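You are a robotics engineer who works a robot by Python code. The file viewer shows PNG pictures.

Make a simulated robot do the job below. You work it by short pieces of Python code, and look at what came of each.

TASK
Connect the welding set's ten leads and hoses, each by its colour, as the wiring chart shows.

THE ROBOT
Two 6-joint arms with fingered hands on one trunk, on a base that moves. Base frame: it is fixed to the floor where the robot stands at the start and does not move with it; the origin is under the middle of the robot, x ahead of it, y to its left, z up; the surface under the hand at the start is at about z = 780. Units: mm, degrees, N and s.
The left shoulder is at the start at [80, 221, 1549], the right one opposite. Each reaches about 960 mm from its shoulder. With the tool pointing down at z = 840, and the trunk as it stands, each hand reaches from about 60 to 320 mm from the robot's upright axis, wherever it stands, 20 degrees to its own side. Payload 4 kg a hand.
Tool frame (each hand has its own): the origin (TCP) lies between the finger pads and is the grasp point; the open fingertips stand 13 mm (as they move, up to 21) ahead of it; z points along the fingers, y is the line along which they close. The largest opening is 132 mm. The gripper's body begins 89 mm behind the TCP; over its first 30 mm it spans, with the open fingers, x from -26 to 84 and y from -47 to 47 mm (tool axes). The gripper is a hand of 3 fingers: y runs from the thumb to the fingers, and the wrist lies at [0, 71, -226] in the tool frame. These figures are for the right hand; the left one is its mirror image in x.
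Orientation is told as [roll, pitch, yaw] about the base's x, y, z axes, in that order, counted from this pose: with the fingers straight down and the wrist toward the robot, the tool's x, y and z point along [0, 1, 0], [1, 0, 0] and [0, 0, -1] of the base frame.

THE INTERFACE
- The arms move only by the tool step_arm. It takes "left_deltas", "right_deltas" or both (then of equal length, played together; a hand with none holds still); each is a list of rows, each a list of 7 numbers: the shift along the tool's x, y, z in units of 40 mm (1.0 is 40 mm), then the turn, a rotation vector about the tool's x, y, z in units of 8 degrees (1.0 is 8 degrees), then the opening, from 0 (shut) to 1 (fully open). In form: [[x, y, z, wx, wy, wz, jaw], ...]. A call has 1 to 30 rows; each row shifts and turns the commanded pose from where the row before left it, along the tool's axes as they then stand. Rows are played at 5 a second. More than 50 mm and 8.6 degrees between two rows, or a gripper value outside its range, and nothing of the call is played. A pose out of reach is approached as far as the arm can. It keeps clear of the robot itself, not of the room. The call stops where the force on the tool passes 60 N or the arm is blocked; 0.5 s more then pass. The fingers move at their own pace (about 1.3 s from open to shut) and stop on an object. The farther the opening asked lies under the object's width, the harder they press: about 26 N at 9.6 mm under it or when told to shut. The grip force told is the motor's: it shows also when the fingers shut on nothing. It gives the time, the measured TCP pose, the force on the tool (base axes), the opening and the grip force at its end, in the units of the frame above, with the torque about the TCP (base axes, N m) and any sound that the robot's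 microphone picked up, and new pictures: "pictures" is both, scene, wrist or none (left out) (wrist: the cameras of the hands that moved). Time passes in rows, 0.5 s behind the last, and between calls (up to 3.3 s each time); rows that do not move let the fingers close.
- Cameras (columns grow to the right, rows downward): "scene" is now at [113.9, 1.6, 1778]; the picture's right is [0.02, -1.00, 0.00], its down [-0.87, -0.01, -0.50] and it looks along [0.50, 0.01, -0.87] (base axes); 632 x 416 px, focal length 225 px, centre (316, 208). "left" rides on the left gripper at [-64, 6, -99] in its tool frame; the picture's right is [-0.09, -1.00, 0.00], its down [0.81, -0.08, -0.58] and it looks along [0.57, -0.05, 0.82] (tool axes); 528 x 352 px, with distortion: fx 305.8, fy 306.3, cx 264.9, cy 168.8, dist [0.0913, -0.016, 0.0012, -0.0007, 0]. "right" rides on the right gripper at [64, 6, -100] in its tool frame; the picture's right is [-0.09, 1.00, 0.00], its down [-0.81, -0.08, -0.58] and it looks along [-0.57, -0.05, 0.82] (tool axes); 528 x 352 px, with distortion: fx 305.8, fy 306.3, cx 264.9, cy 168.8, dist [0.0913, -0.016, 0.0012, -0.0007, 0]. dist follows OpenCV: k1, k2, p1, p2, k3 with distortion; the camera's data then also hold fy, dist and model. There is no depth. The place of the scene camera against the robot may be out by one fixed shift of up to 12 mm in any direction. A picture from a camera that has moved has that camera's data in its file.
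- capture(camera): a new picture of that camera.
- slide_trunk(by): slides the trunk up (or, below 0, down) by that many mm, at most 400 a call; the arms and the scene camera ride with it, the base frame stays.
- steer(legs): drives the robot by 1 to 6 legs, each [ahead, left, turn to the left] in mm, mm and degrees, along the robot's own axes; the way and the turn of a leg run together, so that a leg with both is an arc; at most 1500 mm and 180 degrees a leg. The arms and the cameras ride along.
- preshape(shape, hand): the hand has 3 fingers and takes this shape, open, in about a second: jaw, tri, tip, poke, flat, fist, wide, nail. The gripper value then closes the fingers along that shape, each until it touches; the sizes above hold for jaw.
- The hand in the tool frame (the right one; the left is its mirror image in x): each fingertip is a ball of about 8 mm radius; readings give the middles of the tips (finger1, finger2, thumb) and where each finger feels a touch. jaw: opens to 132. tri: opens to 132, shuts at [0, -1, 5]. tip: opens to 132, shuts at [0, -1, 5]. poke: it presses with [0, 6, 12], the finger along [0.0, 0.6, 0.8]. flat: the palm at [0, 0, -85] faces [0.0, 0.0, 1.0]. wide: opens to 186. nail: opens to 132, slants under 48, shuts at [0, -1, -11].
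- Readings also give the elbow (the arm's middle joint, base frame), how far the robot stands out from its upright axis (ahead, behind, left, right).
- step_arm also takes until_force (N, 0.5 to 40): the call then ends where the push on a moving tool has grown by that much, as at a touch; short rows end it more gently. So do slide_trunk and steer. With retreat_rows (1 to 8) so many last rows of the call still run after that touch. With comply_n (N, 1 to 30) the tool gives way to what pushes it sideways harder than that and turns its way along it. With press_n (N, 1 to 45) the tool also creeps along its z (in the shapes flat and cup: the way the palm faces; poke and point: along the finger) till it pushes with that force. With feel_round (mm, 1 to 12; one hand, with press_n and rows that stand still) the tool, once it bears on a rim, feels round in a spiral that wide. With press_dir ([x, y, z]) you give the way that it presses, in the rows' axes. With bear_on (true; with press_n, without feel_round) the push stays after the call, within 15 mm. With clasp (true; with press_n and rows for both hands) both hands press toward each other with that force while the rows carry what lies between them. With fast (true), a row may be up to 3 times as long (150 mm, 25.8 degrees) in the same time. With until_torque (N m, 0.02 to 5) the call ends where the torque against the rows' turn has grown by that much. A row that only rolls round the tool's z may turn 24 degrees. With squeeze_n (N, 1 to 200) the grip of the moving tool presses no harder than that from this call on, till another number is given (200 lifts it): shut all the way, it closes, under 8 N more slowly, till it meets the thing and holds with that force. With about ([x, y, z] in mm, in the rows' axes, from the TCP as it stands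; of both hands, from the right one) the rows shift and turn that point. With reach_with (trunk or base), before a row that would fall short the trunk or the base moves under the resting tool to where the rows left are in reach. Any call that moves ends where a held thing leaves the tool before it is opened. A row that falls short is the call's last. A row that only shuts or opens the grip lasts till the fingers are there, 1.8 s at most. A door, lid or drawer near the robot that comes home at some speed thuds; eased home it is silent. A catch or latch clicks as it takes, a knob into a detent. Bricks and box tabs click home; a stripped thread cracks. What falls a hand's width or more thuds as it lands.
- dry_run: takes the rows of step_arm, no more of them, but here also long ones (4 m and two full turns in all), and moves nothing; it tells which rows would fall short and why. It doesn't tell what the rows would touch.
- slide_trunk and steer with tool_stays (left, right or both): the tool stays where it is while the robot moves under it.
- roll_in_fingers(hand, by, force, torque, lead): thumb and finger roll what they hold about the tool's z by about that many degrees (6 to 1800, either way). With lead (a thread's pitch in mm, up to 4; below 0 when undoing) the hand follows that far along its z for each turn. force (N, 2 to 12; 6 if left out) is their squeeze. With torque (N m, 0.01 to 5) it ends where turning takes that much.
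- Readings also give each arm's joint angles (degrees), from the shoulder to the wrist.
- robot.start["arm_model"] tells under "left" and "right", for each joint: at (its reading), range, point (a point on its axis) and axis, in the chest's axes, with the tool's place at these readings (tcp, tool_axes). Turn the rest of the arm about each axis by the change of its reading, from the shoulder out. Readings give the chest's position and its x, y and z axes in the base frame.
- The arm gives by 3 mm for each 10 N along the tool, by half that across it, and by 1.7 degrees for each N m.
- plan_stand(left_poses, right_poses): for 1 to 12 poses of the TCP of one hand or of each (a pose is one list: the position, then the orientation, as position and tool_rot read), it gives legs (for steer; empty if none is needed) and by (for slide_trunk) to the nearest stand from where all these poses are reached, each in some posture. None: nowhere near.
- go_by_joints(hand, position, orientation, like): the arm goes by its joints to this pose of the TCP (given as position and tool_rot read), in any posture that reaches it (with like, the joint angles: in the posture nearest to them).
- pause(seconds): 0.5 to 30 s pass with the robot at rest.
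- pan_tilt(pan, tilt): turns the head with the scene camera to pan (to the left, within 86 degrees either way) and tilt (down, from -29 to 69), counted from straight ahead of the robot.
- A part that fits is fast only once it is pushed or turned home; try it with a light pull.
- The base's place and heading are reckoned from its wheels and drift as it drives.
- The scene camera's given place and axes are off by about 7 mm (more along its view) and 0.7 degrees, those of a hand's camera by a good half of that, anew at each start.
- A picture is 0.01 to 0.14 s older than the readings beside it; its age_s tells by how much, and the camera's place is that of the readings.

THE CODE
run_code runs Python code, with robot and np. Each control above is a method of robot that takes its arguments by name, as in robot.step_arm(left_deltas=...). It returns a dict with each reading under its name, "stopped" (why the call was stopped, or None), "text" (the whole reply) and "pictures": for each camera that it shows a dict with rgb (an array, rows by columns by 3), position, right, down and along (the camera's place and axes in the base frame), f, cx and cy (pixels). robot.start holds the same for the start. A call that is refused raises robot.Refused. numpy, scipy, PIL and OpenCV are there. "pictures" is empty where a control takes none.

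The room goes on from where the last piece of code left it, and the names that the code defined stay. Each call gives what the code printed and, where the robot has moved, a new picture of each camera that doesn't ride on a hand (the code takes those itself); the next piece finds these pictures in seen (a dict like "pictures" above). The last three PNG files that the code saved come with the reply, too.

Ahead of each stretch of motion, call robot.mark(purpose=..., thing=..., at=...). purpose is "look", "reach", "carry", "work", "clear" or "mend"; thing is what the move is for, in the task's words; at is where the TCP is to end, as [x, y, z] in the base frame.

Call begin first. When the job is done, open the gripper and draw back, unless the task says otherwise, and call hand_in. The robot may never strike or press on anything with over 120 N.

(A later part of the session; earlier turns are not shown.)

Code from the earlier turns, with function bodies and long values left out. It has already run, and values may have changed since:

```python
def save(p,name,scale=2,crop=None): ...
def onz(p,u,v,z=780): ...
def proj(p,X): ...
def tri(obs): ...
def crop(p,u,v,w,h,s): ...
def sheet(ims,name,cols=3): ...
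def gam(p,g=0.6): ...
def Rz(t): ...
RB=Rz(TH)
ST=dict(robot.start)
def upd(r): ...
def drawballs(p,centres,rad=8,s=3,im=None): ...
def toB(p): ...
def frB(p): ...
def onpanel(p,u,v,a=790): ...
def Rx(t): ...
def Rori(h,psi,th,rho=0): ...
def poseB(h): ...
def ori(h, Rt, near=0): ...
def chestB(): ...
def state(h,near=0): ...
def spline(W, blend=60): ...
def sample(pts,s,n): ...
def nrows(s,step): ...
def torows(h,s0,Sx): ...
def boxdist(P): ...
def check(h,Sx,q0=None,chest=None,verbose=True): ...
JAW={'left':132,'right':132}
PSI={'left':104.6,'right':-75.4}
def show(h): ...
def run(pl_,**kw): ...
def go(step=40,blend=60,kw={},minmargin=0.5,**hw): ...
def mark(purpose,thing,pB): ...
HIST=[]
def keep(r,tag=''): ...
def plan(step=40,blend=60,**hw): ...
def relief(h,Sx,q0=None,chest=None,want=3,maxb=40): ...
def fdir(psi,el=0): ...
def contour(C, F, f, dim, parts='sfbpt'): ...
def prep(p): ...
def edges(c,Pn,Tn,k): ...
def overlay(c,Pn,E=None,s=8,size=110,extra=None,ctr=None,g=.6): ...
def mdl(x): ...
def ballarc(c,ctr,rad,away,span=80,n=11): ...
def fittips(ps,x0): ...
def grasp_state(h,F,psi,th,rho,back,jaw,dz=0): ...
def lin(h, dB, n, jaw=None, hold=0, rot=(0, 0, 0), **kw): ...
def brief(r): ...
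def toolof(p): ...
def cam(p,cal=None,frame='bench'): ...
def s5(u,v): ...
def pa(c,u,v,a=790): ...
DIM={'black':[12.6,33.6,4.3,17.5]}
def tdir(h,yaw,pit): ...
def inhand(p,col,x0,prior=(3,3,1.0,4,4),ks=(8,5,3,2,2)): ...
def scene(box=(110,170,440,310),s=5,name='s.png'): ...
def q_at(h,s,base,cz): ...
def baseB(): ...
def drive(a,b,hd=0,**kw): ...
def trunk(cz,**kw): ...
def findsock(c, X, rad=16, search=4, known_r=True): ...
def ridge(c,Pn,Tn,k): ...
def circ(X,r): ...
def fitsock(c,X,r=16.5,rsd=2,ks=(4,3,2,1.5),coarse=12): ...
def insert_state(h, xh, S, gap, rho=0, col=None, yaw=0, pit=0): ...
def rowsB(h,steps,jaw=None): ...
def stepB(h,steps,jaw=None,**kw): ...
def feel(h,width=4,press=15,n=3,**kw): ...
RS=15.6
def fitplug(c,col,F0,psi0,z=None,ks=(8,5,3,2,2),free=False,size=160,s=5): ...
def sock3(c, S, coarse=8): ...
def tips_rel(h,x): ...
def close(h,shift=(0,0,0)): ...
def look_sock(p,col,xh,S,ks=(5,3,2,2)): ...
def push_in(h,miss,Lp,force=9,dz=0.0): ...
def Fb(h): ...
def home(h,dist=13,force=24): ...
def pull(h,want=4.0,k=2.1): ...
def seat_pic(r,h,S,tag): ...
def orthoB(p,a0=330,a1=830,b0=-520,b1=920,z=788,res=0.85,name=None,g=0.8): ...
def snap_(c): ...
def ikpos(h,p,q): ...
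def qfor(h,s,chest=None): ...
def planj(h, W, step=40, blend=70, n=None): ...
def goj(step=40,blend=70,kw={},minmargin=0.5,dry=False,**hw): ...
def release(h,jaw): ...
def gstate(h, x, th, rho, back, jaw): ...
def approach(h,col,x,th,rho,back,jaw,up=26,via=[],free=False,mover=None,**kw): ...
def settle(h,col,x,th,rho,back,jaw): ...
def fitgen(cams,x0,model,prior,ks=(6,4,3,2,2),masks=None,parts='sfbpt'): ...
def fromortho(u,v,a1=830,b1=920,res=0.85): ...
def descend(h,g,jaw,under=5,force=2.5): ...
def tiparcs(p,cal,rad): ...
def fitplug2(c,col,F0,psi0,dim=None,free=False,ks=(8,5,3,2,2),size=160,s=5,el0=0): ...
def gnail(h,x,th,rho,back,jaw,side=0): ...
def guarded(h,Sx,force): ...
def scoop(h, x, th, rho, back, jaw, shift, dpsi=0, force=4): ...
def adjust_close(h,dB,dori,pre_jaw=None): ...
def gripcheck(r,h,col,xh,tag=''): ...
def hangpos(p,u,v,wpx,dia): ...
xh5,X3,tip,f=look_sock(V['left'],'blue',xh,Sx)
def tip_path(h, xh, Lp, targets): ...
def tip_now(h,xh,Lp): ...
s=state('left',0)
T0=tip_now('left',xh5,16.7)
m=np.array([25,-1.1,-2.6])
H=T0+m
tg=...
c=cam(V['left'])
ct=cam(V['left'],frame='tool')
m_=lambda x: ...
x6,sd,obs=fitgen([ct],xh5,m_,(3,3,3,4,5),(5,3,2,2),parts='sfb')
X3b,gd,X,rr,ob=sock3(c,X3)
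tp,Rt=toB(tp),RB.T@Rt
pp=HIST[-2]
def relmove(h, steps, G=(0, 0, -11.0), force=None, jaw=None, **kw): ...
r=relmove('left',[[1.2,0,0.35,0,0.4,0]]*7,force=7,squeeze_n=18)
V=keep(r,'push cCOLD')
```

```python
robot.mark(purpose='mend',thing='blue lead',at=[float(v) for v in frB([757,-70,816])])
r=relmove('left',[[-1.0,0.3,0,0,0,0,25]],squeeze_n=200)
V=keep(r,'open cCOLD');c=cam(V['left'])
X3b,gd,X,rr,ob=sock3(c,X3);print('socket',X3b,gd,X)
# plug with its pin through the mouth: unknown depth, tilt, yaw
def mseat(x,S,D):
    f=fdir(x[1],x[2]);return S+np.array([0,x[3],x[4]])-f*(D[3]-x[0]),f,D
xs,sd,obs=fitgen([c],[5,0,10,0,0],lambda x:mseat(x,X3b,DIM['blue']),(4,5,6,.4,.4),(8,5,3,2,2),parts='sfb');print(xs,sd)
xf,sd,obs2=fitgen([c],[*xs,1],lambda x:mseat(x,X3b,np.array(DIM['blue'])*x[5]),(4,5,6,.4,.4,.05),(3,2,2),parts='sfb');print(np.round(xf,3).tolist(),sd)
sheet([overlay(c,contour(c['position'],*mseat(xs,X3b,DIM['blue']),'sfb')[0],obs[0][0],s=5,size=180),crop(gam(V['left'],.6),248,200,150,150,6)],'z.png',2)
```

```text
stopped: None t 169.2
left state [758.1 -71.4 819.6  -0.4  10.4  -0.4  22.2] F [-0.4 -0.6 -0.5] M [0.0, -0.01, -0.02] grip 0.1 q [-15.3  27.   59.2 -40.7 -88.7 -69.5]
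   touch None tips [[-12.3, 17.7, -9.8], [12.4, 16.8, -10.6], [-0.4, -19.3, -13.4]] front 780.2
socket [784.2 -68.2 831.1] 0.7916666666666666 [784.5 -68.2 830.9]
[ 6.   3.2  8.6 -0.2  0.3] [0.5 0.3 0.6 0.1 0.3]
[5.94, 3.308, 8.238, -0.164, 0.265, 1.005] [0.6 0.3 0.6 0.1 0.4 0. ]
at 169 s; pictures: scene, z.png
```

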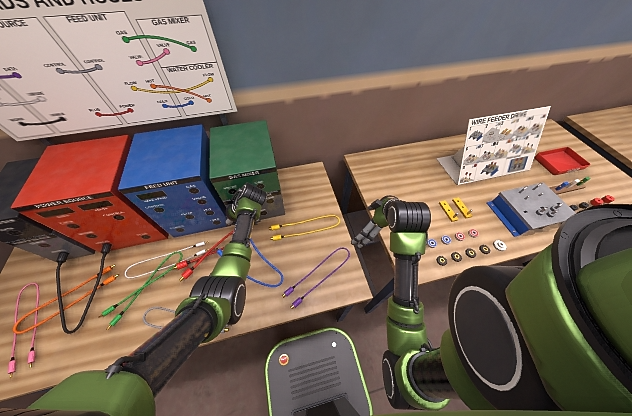

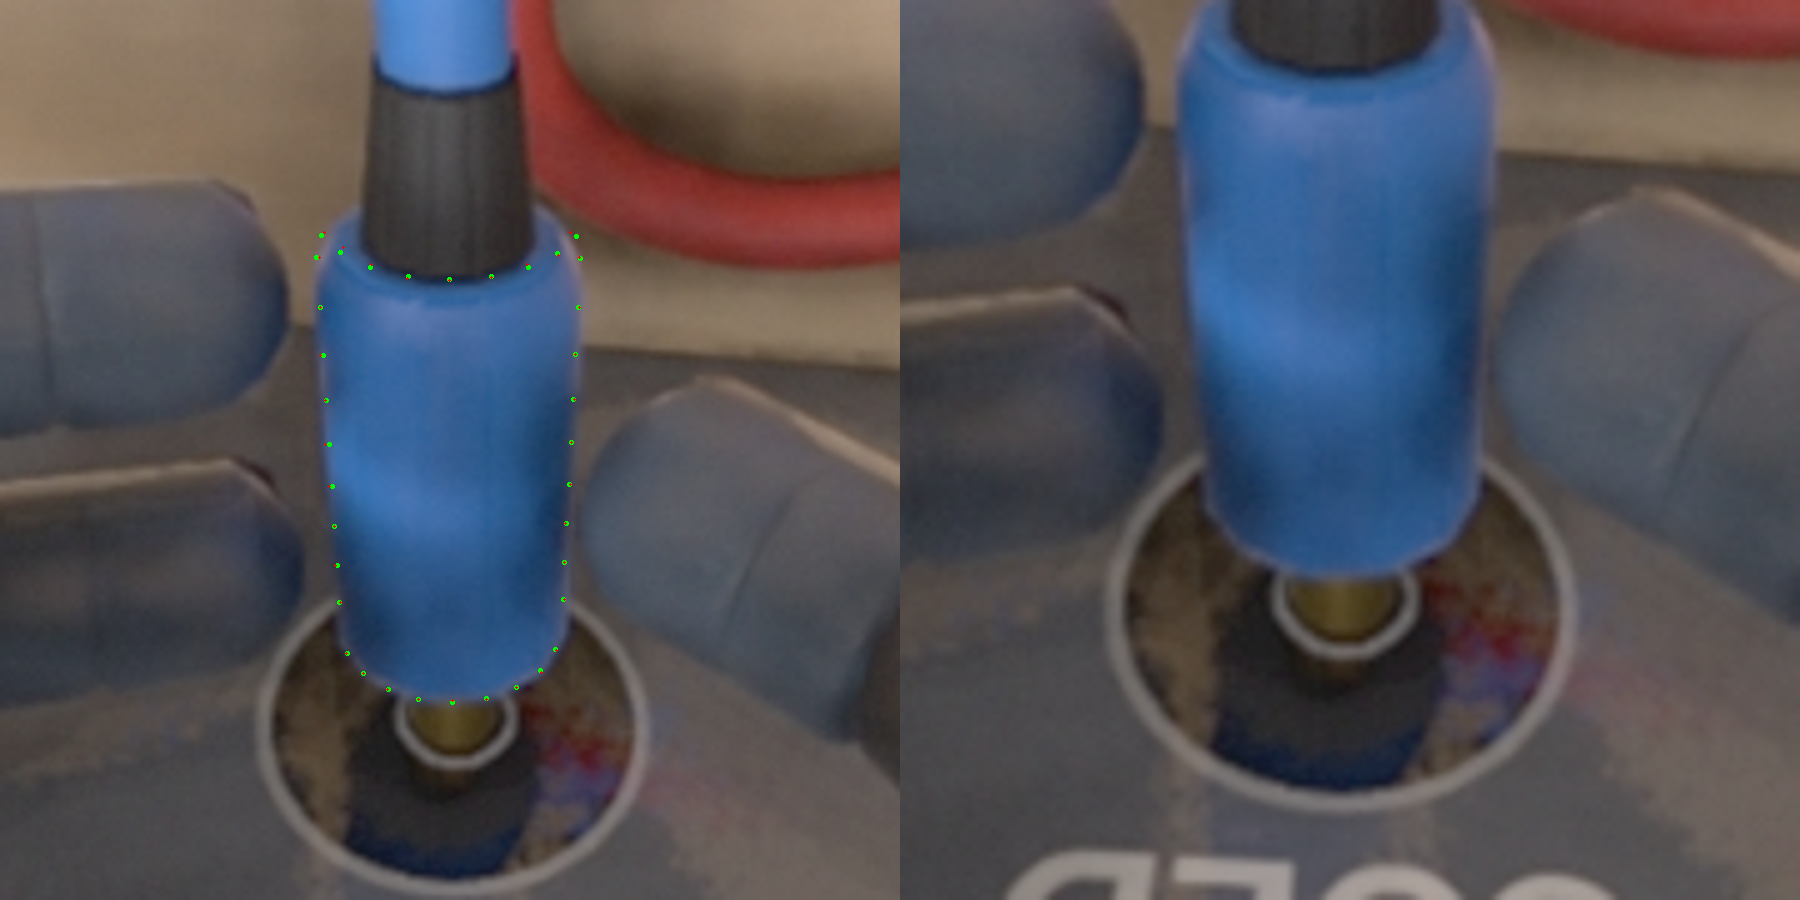

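```python
def regrip_state(h,F,f,threl,back,zg,jaw,rho=0,yc=0):
    psi=np.degrees(np.arctan2(f[1],f[0]));el=np.degrees(np.arcsin(f[2]));Rt=Rori(h,psi,el+threl,rho)
    return np.r_[F-back*f-Rt@[0,yc,zg],psi,el+threl,rho,jaw]
F,f,_=mseat(xs,X3b,DIM['blue'])
g=regrip_state('left',F,f,11,19.5,-12.8,25,yc=-1);print(g)
s=state('left',0);s[6]=25;g0=g.copy();g0[6]=0
r=upd(robot.step_arm(left_deltas=torows('left',s,[s+(g-s)*t for t in (.3,.7,1,1)]),pictures='wrist'));show('left')
V=keep(r,'regrip cCOLD');ct=cam(V['left'],frame='tool')
x6,sd,obs=fitgen([ct],[19,-1,-9,0,11],m_,(3,3,1.5,4,3),(8,5,3,2,2),parts='sfb');print(x6,sd,ST['left_fingertips'])
c=cam(V['left']);X3c,gd,X,rr,ob=sock3(c,X3b);print(X3c,gd)
xs2,sd,obs=fitgen([c],xs,lambda x:mseat(x,X3c,DIM['blue']),(4,5,6,.4,.4),(8,5,3,2,2),parts='sfb');print(xs2)
F,f,_=mseat(xs2,X3c,DIM['blue']);tp,Rt=V['left']['_t'];tp,Rt=toB(tp),RB.T@Rt;print('face in tool',Rt.T@(F-tp),Rt.T@f)
crop(gam(V['left'],.6),248,200,150,150,6).save('z.png')
```

```text
[758.7 -70.8 814.8   3.2  19.6   0.   25. ]
left state [759.3 -71.5 813.3   3.   19.5   0.1  24.9] F [ 0.  -0.1  1.1] M [0.0, 0.0, -0.03] grip 0.2 q [-16.8  22.1  64.4 -44.1 -86.  -60. ]
[ 17.8  -0.8 -11.   -0.6  10.1] [0.5 0.1 0.4 0.2 0.4] [[-11.9, 20.6, -9.2], [12.5, 20.7, -9.9], [-0.1, -20.7, -12.1]]
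[784.1 -68.3 830.5] 0.7708333333333334
[ 5.4  3.4  9.9 -0.2  1. ]
face in tool [ 18.8  -0.7 -10. ] [ 1.  -0.   0.2]
at 170 s; pictures: scene, z.png
```

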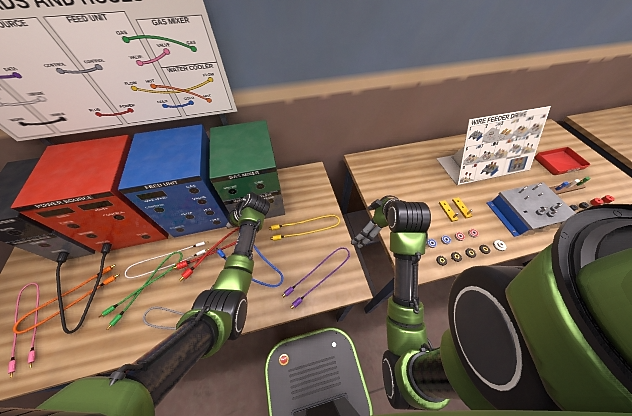

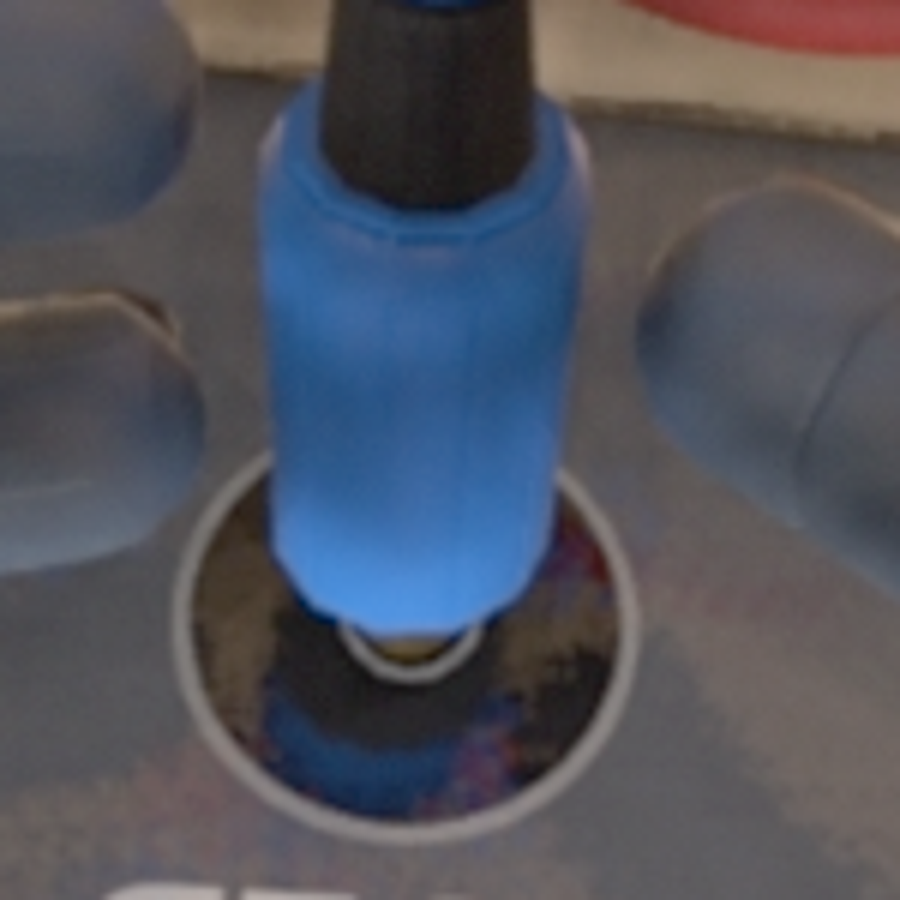

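```python
mark('work','blue lead',[766,-69,818])
r=close('left')
r=relmove('left',[[0.3,0,0,-1,-2.7,0]]*3+[[1.3,0,0,0,0,0]]*9,G=(29,-.9,-8.5),force=9)
V=keep(r,'push cCOLD');c=cam(V['left']);X3c,gd,X,rr,ob=sock3(c,X3b);print(X3c,gd)
xs2,sd,obs=fitgen([c],[11,0,0,0,0],lambda x:mseat(x,X3c,DIM['blue']),(4,5,6,.4,.4),(8,5,3,2,2),parts='sfb');print(xs2)
crop(gam(V['left'],.6),248,200,150,150,6).save('z.png')
```

```text
stopped: None t 171.7
left state [759.2 -71.2 812.8   3.   19.6   0.1  14.2] F [-0.5  0.2  0.1] M [-0.01, 0.02, 0.01] grip 25.9 q [-16.8  22.1  64.4 -44.1 -85.9 -60. ]
   touch [[-11.7, 9.6, -14.3], [11.1, 9.2, -12.1], [-0.1, -8.1, -13.9]]
   tips [[-11.3, 14.2, -12.5], [12.2, 14.7, -11.7], [-0.1, -13.1, -14.3]]
stopped: stopped in row 12 (left hand): the force on the tool changed by as much as was asked; the commanded pose now lies on the row's line, as far along as the tool got t 174.6
   stopped in row 12 (left hand): the force on the tool changed by as much as was asked; the commanded pose now lies on the row's line, as far along as the tool got
left state [762.7 -68.7 816.2   0.   11.7   0.4  14.1] F [-3.2 -0.5  0.4] M [0.0, -0.08, -0.01] grip 25.2 q [-15.4  27.3  58.1 -41.7 -87.7 -67.8]
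   touch [[-10.7, 7.3, -14.1], [11.0, 8.8, -12.0], [-0.1, -8.2, -13.7]] tips [[-11.3, 14.2, -12.5], [11.9, 13.4, -12.2], [0.1, -13.7, -13.8]] front 784.2
[784.5 -68.3 830.8] 0.5833333333333334
[13.5  3.3  3.4  0.   0.2]
at 175 s; pictures: scene, z.png
```

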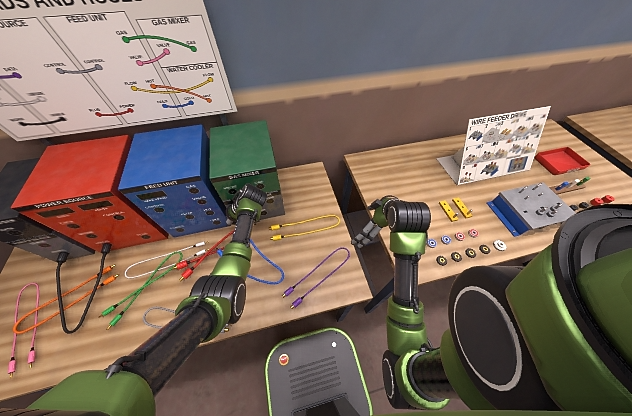

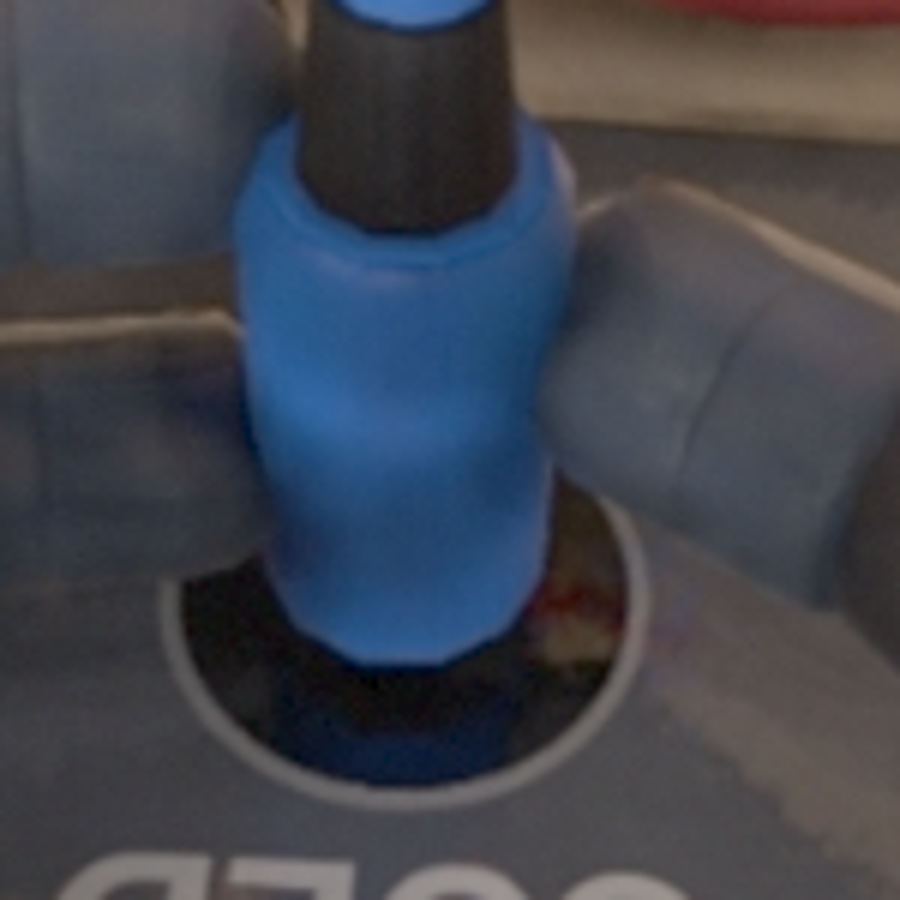

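```python
def seatfit(r,h,col,S,tag,d0=None):
    V=keep(r,tag);c=cam(V[h]);X3,gd,X,rr,ob=sock3(c,S,coarse=6)
    D=DIM[col];xs,sd,obs=fitgen([c],[D[3] if d0 is None else d0,0,0,0,0],lambda x:mseat(x,X3,D),(3,4,4,.3,.3),(5,3,2,2),parts='sfb')
    print('   socket',X3,round(gd,2),'gap',round(D[3]-xs[0],1),'yaw,tilt',xs[1:3])
    return overlay(c,np.vstack([contour(c['position'],*mseat(xs,X3,D),'sfb')[0],circ(X,rr)[0]]),None,s=5,size=160)
r,snap=home('left',dist=10.5);im1=seatfit(r,'left','blue',X3c,'home cCOLD')
if snap:
    r=pull('left',k=2.3);im2=seatfit(r,'left','blue',X3c,'pull cCOLD');sheet([im1,im2],'z.png',2)
else: im1.save('z.png')
```

```text
stopped: None t 176.5
   heard: snap
left state [769.1 -68.6 815.7   0.   11.5   0.5  14.1] F [-13.2  -0.2  -0.7] M [0.02, -0.26, 0.02] grip 25.9 q [-15.2  28.9  55.3 -41.8 -86.8 -67.3]
   touch [[-10.4, 9.3, -13.5], [11.4, 9.0, -12.3], [0.2, -8.2, -13.6]]
   socket [783.9 -68.9 830.8] 0.5 gap -1.1 yaw,tilt [1.7 3.2]
stopped: None t 177.8
left state [767.2 -69.  816.5  -0.1  11.8   0.3  13.9] F [ 0.9 -0.3 -2.2] M [0.03, -0.02, 0.01] grip 25.5 q [-15.3  28.1  56.9 -41.8 -87.3 -67.6]
   touch [[-11.4, 9.2, -14.0], [11.3, 9.3, -12.1], [0.2, -7.7, -13.7]]
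   pull 0.9 N; moved -2.0
   socket [784.2 -67.7 831.3] 0.48 gap -1.6 yaw,tilt [0.9 3.3]
at 178 s; pictures: scene, z.png
```

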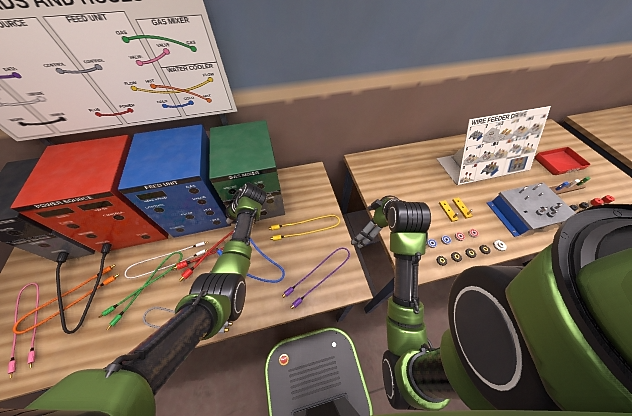

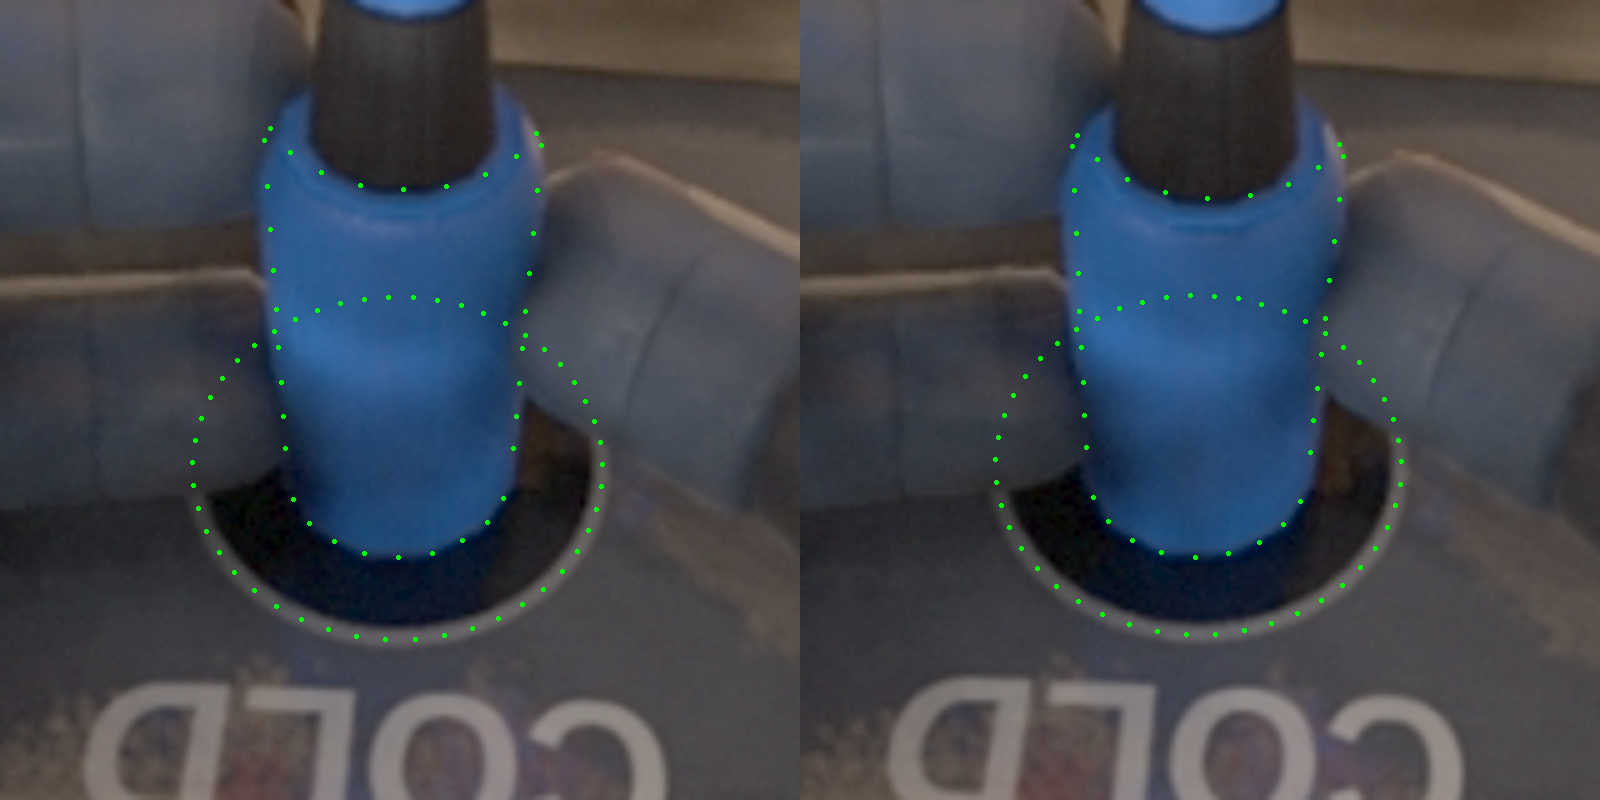

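```python
import inspect
print(state('left'),Fb('left'))
mark('work','blue lead',state('left'))
r=pull('left',4.0,1.8)
print(r['text'])
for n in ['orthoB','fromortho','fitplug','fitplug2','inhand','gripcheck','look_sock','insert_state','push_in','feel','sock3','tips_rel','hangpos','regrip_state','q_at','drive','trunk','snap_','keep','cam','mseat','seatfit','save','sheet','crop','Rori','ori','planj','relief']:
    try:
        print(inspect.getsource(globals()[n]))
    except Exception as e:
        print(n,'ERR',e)
```

```text
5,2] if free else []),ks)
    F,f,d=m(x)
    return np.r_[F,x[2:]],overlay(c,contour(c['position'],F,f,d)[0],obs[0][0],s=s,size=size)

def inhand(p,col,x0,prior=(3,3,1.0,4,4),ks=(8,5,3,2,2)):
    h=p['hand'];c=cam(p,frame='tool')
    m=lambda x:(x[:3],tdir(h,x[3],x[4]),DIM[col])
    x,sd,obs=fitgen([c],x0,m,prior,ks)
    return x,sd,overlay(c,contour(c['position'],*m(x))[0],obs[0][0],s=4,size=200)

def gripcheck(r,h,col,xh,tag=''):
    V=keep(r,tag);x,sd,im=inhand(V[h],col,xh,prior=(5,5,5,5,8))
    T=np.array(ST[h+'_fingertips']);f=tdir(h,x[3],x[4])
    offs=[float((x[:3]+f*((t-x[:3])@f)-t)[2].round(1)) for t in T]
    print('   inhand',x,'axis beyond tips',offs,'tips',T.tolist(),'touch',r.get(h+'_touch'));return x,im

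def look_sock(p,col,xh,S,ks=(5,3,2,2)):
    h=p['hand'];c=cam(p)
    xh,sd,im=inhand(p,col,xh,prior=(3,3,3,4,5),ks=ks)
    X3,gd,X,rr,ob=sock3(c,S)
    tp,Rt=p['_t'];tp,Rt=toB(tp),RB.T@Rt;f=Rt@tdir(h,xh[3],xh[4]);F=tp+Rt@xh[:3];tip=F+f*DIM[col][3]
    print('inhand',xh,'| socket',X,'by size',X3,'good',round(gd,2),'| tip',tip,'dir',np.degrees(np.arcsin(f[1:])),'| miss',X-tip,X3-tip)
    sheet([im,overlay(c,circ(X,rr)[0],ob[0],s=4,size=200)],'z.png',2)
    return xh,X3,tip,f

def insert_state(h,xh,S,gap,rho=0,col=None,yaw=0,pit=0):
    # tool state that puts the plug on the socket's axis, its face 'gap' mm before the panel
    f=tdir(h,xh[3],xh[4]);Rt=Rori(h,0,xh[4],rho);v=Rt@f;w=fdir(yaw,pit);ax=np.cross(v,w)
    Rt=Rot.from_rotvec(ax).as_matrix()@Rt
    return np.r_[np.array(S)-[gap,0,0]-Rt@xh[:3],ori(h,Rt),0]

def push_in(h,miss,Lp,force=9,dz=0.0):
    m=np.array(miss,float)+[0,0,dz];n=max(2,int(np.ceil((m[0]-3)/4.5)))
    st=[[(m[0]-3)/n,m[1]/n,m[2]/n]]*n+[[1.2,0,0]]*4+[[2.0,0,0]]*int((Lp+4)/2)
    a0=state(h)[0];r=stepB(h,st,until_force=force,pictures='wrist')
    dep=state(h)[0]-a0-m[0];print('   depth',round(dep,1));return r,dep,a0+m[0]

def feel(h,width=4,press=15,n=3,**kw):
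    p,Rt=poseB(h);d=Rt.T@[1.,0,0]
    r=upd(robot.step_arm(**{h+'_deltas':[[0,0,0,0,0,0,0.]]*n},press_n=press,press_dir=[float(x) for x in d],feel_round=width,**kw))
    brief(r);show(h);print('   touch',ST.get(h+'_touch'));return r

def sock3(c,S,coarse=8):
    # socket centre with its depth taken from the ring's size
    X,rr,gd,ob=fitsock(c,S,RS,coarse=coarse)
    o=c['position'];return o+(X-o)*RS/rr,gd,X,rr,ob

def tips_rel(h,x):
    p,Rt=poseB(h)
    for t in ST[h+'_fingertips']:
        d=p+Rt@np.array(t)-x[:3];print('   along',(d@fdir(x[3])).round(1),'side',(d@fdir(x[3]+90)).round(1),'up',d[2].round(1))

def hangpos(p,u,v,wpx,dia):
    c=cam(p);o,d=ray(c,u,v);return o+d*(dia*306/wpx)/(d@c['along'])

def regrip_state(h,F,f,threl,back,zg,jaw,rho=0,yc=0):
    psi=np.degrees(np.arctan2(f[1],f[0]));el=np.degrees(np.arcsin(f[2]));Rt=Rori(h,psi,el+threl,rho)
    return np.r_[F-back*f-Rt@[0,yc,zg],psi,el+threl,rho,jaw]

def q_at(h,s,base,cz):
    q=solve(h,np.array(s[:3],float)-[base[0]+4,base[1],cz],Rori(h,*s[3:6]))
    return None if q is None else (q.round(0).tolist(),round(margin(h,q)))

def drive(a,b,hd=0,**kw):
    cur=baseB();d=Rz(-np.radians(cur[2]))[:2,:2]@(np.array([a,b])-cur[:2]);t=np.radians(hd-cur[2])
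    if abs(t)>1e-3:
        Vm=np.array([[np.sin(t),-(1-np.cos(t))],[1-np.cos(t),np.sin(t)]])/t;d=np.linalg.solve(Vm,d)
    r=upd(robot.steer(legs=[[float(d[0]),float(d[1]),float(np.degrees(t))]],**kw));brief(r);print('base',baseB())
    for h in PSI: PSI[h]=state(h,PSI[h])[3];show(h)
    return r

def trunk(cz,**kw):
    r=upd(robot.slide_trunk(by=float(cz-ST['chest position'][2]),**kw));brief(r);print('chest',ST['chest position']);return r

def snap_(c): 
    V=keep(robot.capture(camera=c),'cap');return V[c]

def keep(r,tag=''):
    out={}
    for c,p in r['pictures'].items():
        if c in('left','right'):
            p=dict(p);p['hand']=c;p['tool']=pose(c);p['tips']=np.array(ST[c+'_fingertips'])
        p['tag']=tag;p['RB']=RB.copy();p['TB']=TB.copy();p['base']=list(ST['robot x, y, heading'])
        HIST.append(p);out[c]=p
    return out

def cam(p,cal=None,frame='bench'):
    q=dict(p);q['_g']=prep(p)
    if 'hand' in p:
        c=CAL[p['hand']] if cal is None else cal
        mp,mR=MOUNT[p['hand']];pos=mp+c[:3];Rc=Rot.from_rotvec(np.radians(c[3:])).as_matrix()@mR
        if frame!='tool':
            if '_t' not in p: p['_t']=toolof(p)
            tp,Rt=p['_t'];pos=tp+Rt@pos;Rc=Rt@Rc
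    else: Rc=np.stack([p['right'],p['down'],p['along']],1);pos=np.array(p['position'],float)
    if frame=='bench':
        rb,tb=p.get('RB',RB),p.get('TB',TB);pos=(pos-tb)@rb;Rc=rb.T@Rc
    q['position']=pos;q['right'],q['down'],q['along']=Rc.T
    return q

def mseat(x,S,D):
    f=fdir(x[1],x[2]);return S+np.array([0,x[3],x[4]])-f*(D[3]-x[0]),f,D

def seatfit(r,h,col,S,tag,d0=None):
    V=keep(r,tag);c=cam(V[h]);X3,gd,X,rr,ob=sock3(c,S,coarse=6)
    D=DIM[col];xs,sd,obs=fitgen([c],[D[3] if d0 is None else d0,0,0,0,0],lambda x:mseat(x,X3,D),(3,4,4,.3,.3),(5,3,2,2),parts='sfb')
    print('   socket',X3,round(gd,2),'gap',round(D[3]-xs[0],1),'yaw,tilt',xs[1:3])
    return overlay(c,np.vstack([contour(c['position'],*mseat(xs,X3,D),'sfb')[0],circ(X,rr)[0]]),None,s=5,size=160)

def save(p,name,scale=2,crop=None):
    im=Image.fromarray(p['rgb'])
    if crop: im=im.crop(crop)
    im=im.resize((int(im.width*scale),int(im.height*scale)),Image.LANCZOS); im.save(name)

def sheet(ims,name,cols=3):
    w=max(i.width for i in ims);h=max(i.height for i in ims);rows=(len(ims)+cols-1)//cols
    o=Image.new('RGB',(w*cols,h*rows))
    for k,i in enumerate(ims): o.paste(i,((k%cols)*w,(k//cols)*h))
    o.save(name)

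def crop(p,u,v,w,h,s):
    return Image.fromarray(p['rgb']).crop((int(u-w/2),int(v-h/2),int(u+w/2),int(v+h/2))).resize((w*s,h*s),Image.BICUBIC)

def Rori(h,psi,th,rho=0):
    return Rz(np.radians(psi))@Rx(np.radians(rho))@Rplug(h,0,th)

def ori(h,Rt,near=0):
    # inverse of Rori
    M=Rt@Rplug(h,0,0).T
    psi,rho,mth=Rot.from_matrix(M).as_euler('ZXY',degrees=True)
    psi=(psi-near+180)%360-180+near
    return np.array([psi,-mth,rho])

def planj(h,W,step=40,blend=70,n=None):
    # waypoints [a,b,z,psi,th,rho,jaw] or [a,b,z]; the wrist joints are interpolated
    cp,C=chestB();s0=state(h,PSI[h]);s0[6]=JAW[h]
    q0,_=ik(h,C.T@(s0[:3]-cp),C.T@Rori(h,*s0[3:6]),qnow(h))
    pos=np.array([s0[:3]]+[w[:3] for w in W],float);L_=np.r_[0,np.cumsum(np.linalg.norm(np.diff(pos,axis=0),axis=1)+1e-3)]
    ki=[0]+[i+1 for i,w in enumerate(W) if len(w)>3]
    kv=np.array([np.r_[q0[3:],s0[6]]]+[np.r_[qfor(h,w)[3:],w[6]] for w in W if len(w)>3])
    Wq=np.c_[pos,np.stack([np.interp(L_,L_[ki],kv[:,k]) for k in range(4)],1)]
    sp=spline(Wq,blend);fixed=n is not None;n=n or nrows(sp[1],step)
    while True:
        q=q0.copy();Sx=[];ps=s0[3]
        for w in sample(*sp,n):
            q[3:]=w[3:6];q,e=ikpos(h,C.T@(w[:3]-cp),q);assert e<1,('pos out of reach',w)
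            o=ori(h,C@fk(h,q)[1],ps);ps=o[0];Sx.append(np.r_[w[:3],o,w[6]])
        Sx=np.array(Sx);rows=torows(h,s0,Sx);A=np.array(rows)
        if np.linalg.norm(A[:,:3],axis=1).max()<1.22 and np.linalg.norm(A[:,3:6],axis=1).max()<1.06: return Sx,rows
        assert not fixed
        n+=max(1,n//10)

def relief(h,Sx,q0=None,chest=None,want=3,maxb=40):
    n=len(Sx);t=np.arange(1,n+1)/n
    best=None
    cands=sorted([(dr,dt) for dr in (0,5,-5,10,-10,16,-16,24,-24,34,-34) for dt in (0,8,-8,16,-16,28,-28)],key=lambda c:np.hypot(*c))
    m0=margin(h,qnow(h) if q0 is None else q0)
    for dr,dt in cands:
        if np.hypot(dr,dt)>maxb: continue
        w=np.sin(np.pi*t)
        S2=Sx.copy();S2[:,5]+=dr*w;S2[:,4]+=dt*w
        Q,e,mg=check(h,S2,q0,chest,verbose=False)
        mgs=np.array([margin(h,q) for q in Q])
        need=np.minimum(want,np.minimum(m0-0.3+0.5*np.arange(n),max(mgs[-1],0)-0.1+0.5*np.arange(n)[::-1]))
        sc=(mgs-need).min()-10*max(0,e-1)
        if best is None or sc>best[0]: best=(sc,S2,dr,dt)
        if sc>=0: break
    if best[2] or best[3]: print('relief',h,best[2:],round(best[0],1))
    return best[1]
at 179 s; pictures: scene
```

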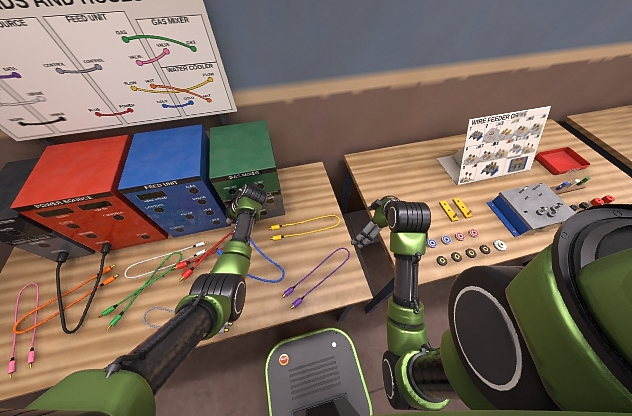

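```python
print(r['text']);print(state('left'),Fb('left'))
V=keep(r,'blue cCOLD pulled')
save(V['left'],'l.png',2)
p=snap_('right');save(p,'r.png',2)
orthoB(seen['scene'],name='o.png')
```

```text
time: 178.7
left_position: [724.8, -260.1, 816.6]
left_tool_rot: [11.8, 0.3, -104.7]
left_ft_force: [5.6, -1.8, -1.4]
left_mean force: [4.23, -1.71, -2.1]
left_moment: [0.03, 0.02, -0.04]
left_gripper_width: 13.9
left_finger_force: 26.3
left_shape: nail
left_fingertips: [[-11.3, 14.2, -12.5], [11.9, 13.4, -12.2], [-0.2, -13.6, -13.6]]
left_touch: [[-11.6, 9.3, -13.3], [10.8, 9.1, -12.0], [-0.1, -8.6, -13.8]]
left_joint angles: [-15.3, 28.0, 0.0, 57.1, -41.8, -87.3, -67.6]
left_elbow: [367.6, -146.8, 1106.4]
right_position: [406.3, -605.0, 1000.0]
right_tool_rot: [-22.3, -0.1, 126.9]
right_ft_force: [-0.3, 0.5, 0.1]
right_mean force: [0.13, -0.38, 0.0]
right_moment: [0.03, 0.02, -0.01]
right_gripper_width: 131.8
right_finger_force: 0.1
right_shape: nail
right_fingertips: [[12.3, 74.1, 4.5], [-11.4, 74.1, 4.9], [-0.2, -74.8, 3.8]]
right_joint angles: [15.6, -13.7, 0.0, 138.5, 1.1, -79.9, -148.7]
right_elbow: [30.0, -446.1, 1046.8]
left joints allow a turn about the tool's z of: [90.0, -250.0]
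trunk travel left (down, up): [-672.0, 168.0]
robot x, y, heading: [55.1, -237.1, -14.4]
stands out: [676.0, 290.0, 308.0, 369.0]
chest position: [56.7, -240.9, 1418.6]
chest axes: [[0.9681, -0.2504, -0.0029], [0.2504, 0.9681, 0.0005], [0.0027, -0.0012, 1.0]]
head pan, tilt: [-14.0, 55.9]
[767.  -69.  816.6  -0.1  11.8   0.3  13.9] [ 5.9 -0.3 -1.4]
at 179 s; pictures: l.png, r.png, o.png
```

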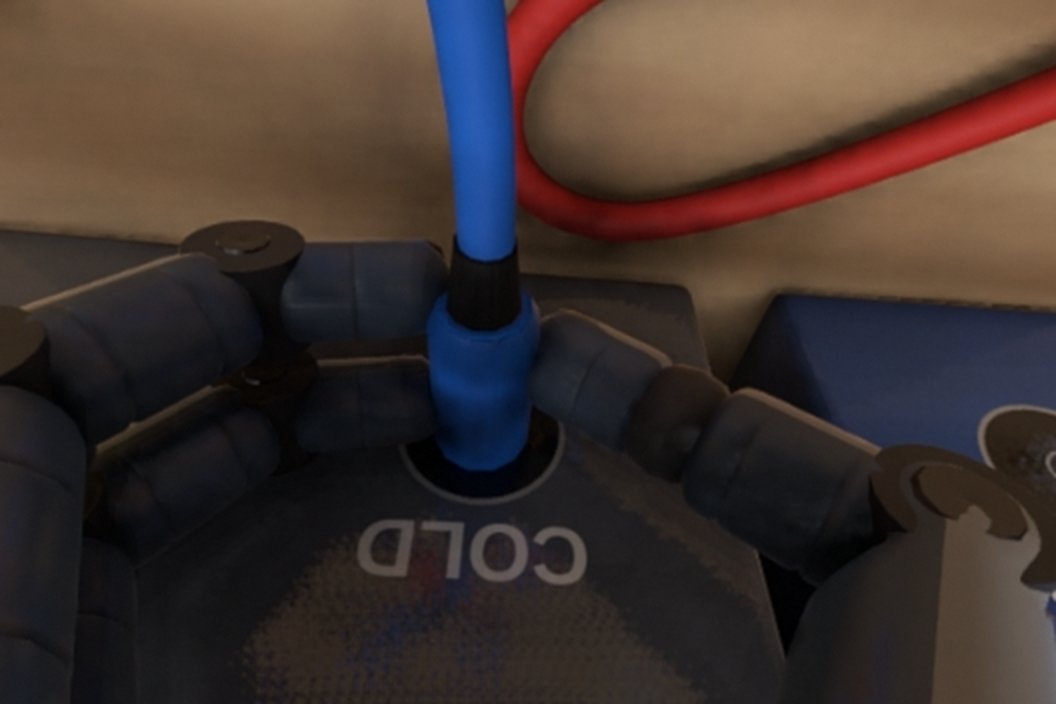

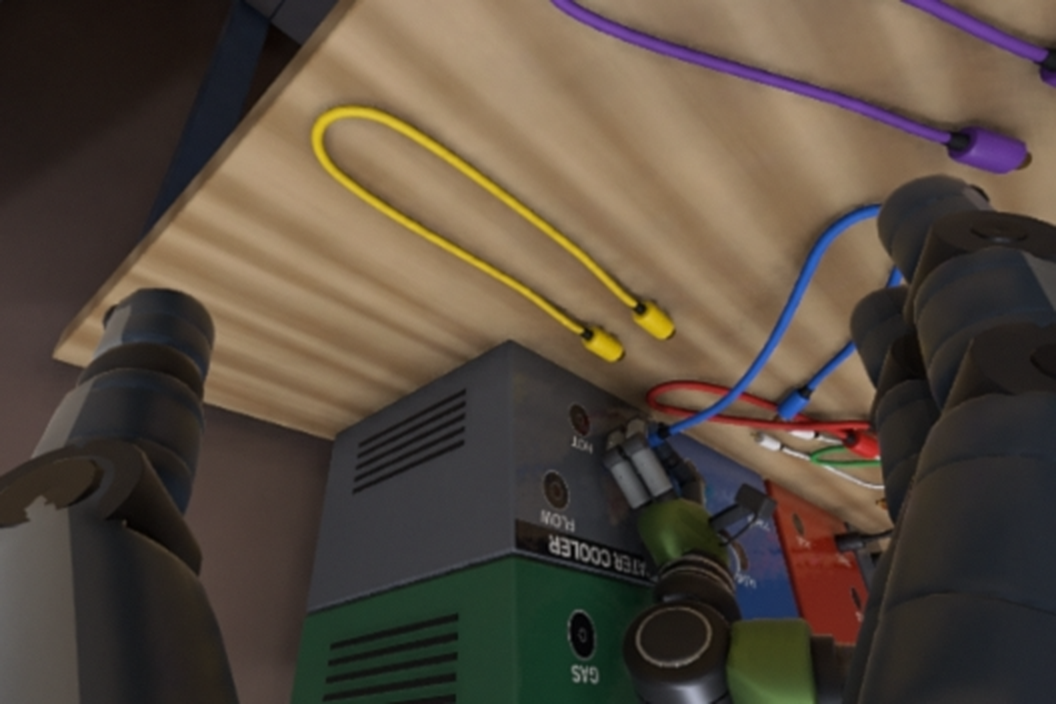

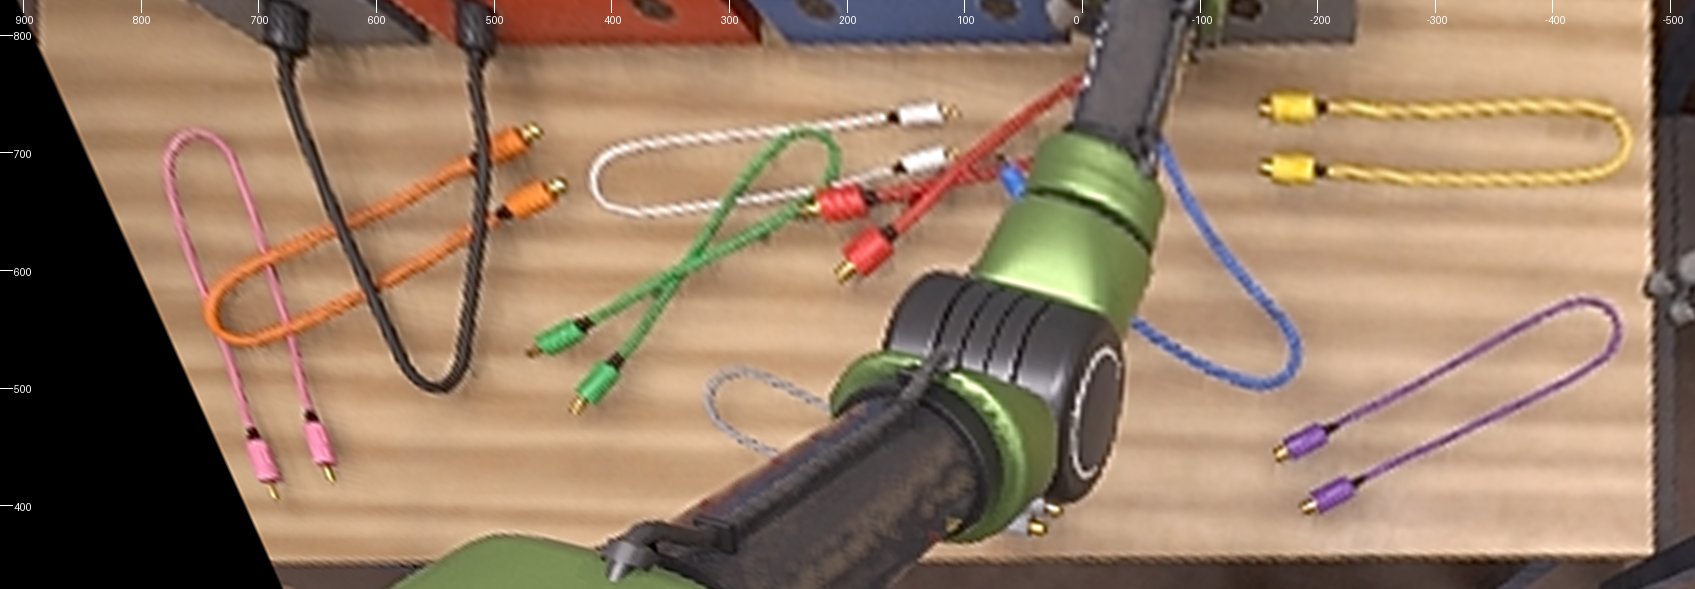

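```python
cR=cam(p);cS=cam(seen['scene'])
sheet([crop(p,396,201,80,60,8),crop(seen['scene'],*proj(cS,np.array([[679,58,790.]]))[0],60,45,10)],'z.png',2)
print(proj(cS,np.array([[679,58,790.]])))
print(onz(cR,396,202,790),onz(cR,392,208,790),onz(cR,401,196,790))
for psi in (0,15,30,45):
    print(psi,q_at('left',[665,50,803,psi,11,0],(113,-216),1420))
print(q_at('left',[767,47,817,0,11,0],(113,-216),1420))
```

```text
[[219.4 251.1]]
[669.3  55.5 790. ] [687.7  77.6 790. ] [650.7  36.3 790. ]
0 ([-3.0, 8.0, 84.0, -41.0, -85.0, -81.0], 30)
15 ([-4.0, 11.0, 79.0, -41.0, -95.0, -69.0], 20)
30 ([-5.0, 15.0, 74.0, -39.0, -103.0, -56.0], 12)
45 ([-4.0, 18.0, 69.0, -35.0, -111.0, -43.0], 4)
([-3.0, 25.0, 61.0, -41.0, -81.0, -78.0], 34)
at 179 s; pictures: z.png
```

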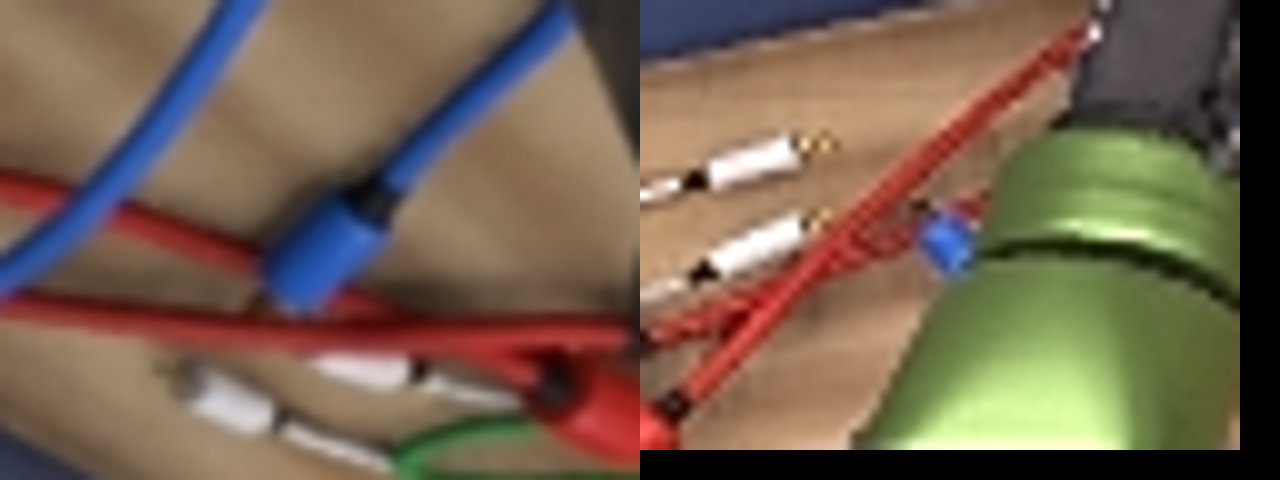

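```python
F=tri([(cR,391.2,206.8),(cS,218.0,250.3)]);T=tri([(cR,387,209.4),(cS,216.3,248)]);Bk=tri([(cR,401.2,197.4),(cS,220.6,254.6)])
print(F,T,Bk,np.degrees(np.arctan2(*(T-Bk)[[1,0]])))
xb=np.array([F[0],F[1],797,30])
g=regrip_state('left',xb[:3],fdir(30,0),11,19.5,-12.5,44);print(g)
s=state('left',0)
mark('clear','blue lead',s+[-25,0,50,0,0,0,0])
r=release('left',27)
g1=g.copy();g1[2]+=30;g1[:3]-=4*fdir(30)
mark('reach','blue lead',g)
r=go(step=25,blend=35,left=[[s[0]-8,s[1],s[2]+36,0,12,0,28],[720,-25,862,12,12,0,40],g1],kw=dict(pictures='wrist'))
V=keep(r,'pre blue2');save(V['left'],'l.png',2)
pR=snap_('right');save(pR,'r.png',2)
```

```text
[682.9  62.3 793.4] [695.1  69.2 793. ] [659.9  54.2 786.1] 22.956801642863095
[668.   53.7 784.7  30.   11.    0.   44. ]
stopped: None t 180.8
left state [766.8 -69.1 816.7  -0.1  11.7   0.3  27.5] F [ 0.2 -0.4  0.2] M [-0.05, -0.0, 0.0] grip 0.0 q [-15.3  28.2  56.7 -41.7 -87.3 -67.6]
   touch None
left rows 11 ik err 0.0 min margin 10.3 at 10 [  -4.2   14.8   76.3  -39.4 -104.7  -57.7] end [  -4.2   14.8   76.3  -39.4 -104.7  -57.7] clear [ 13.8  18.   83.5   4.4  15.4 326.9 188.5]
stopped: None t 183.4
left state [661.7  51.7 814.1  30.1  10.9   0.1  43.5] F [ 0.5  0.  -0.6] M [-0.01, 0.01, 0.0] grip 0.0 q [  -4.3   13.7   78.1  -39.6 -105.4  -57.9]
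at 183 s; pictures: scene, l.png, r.png
```

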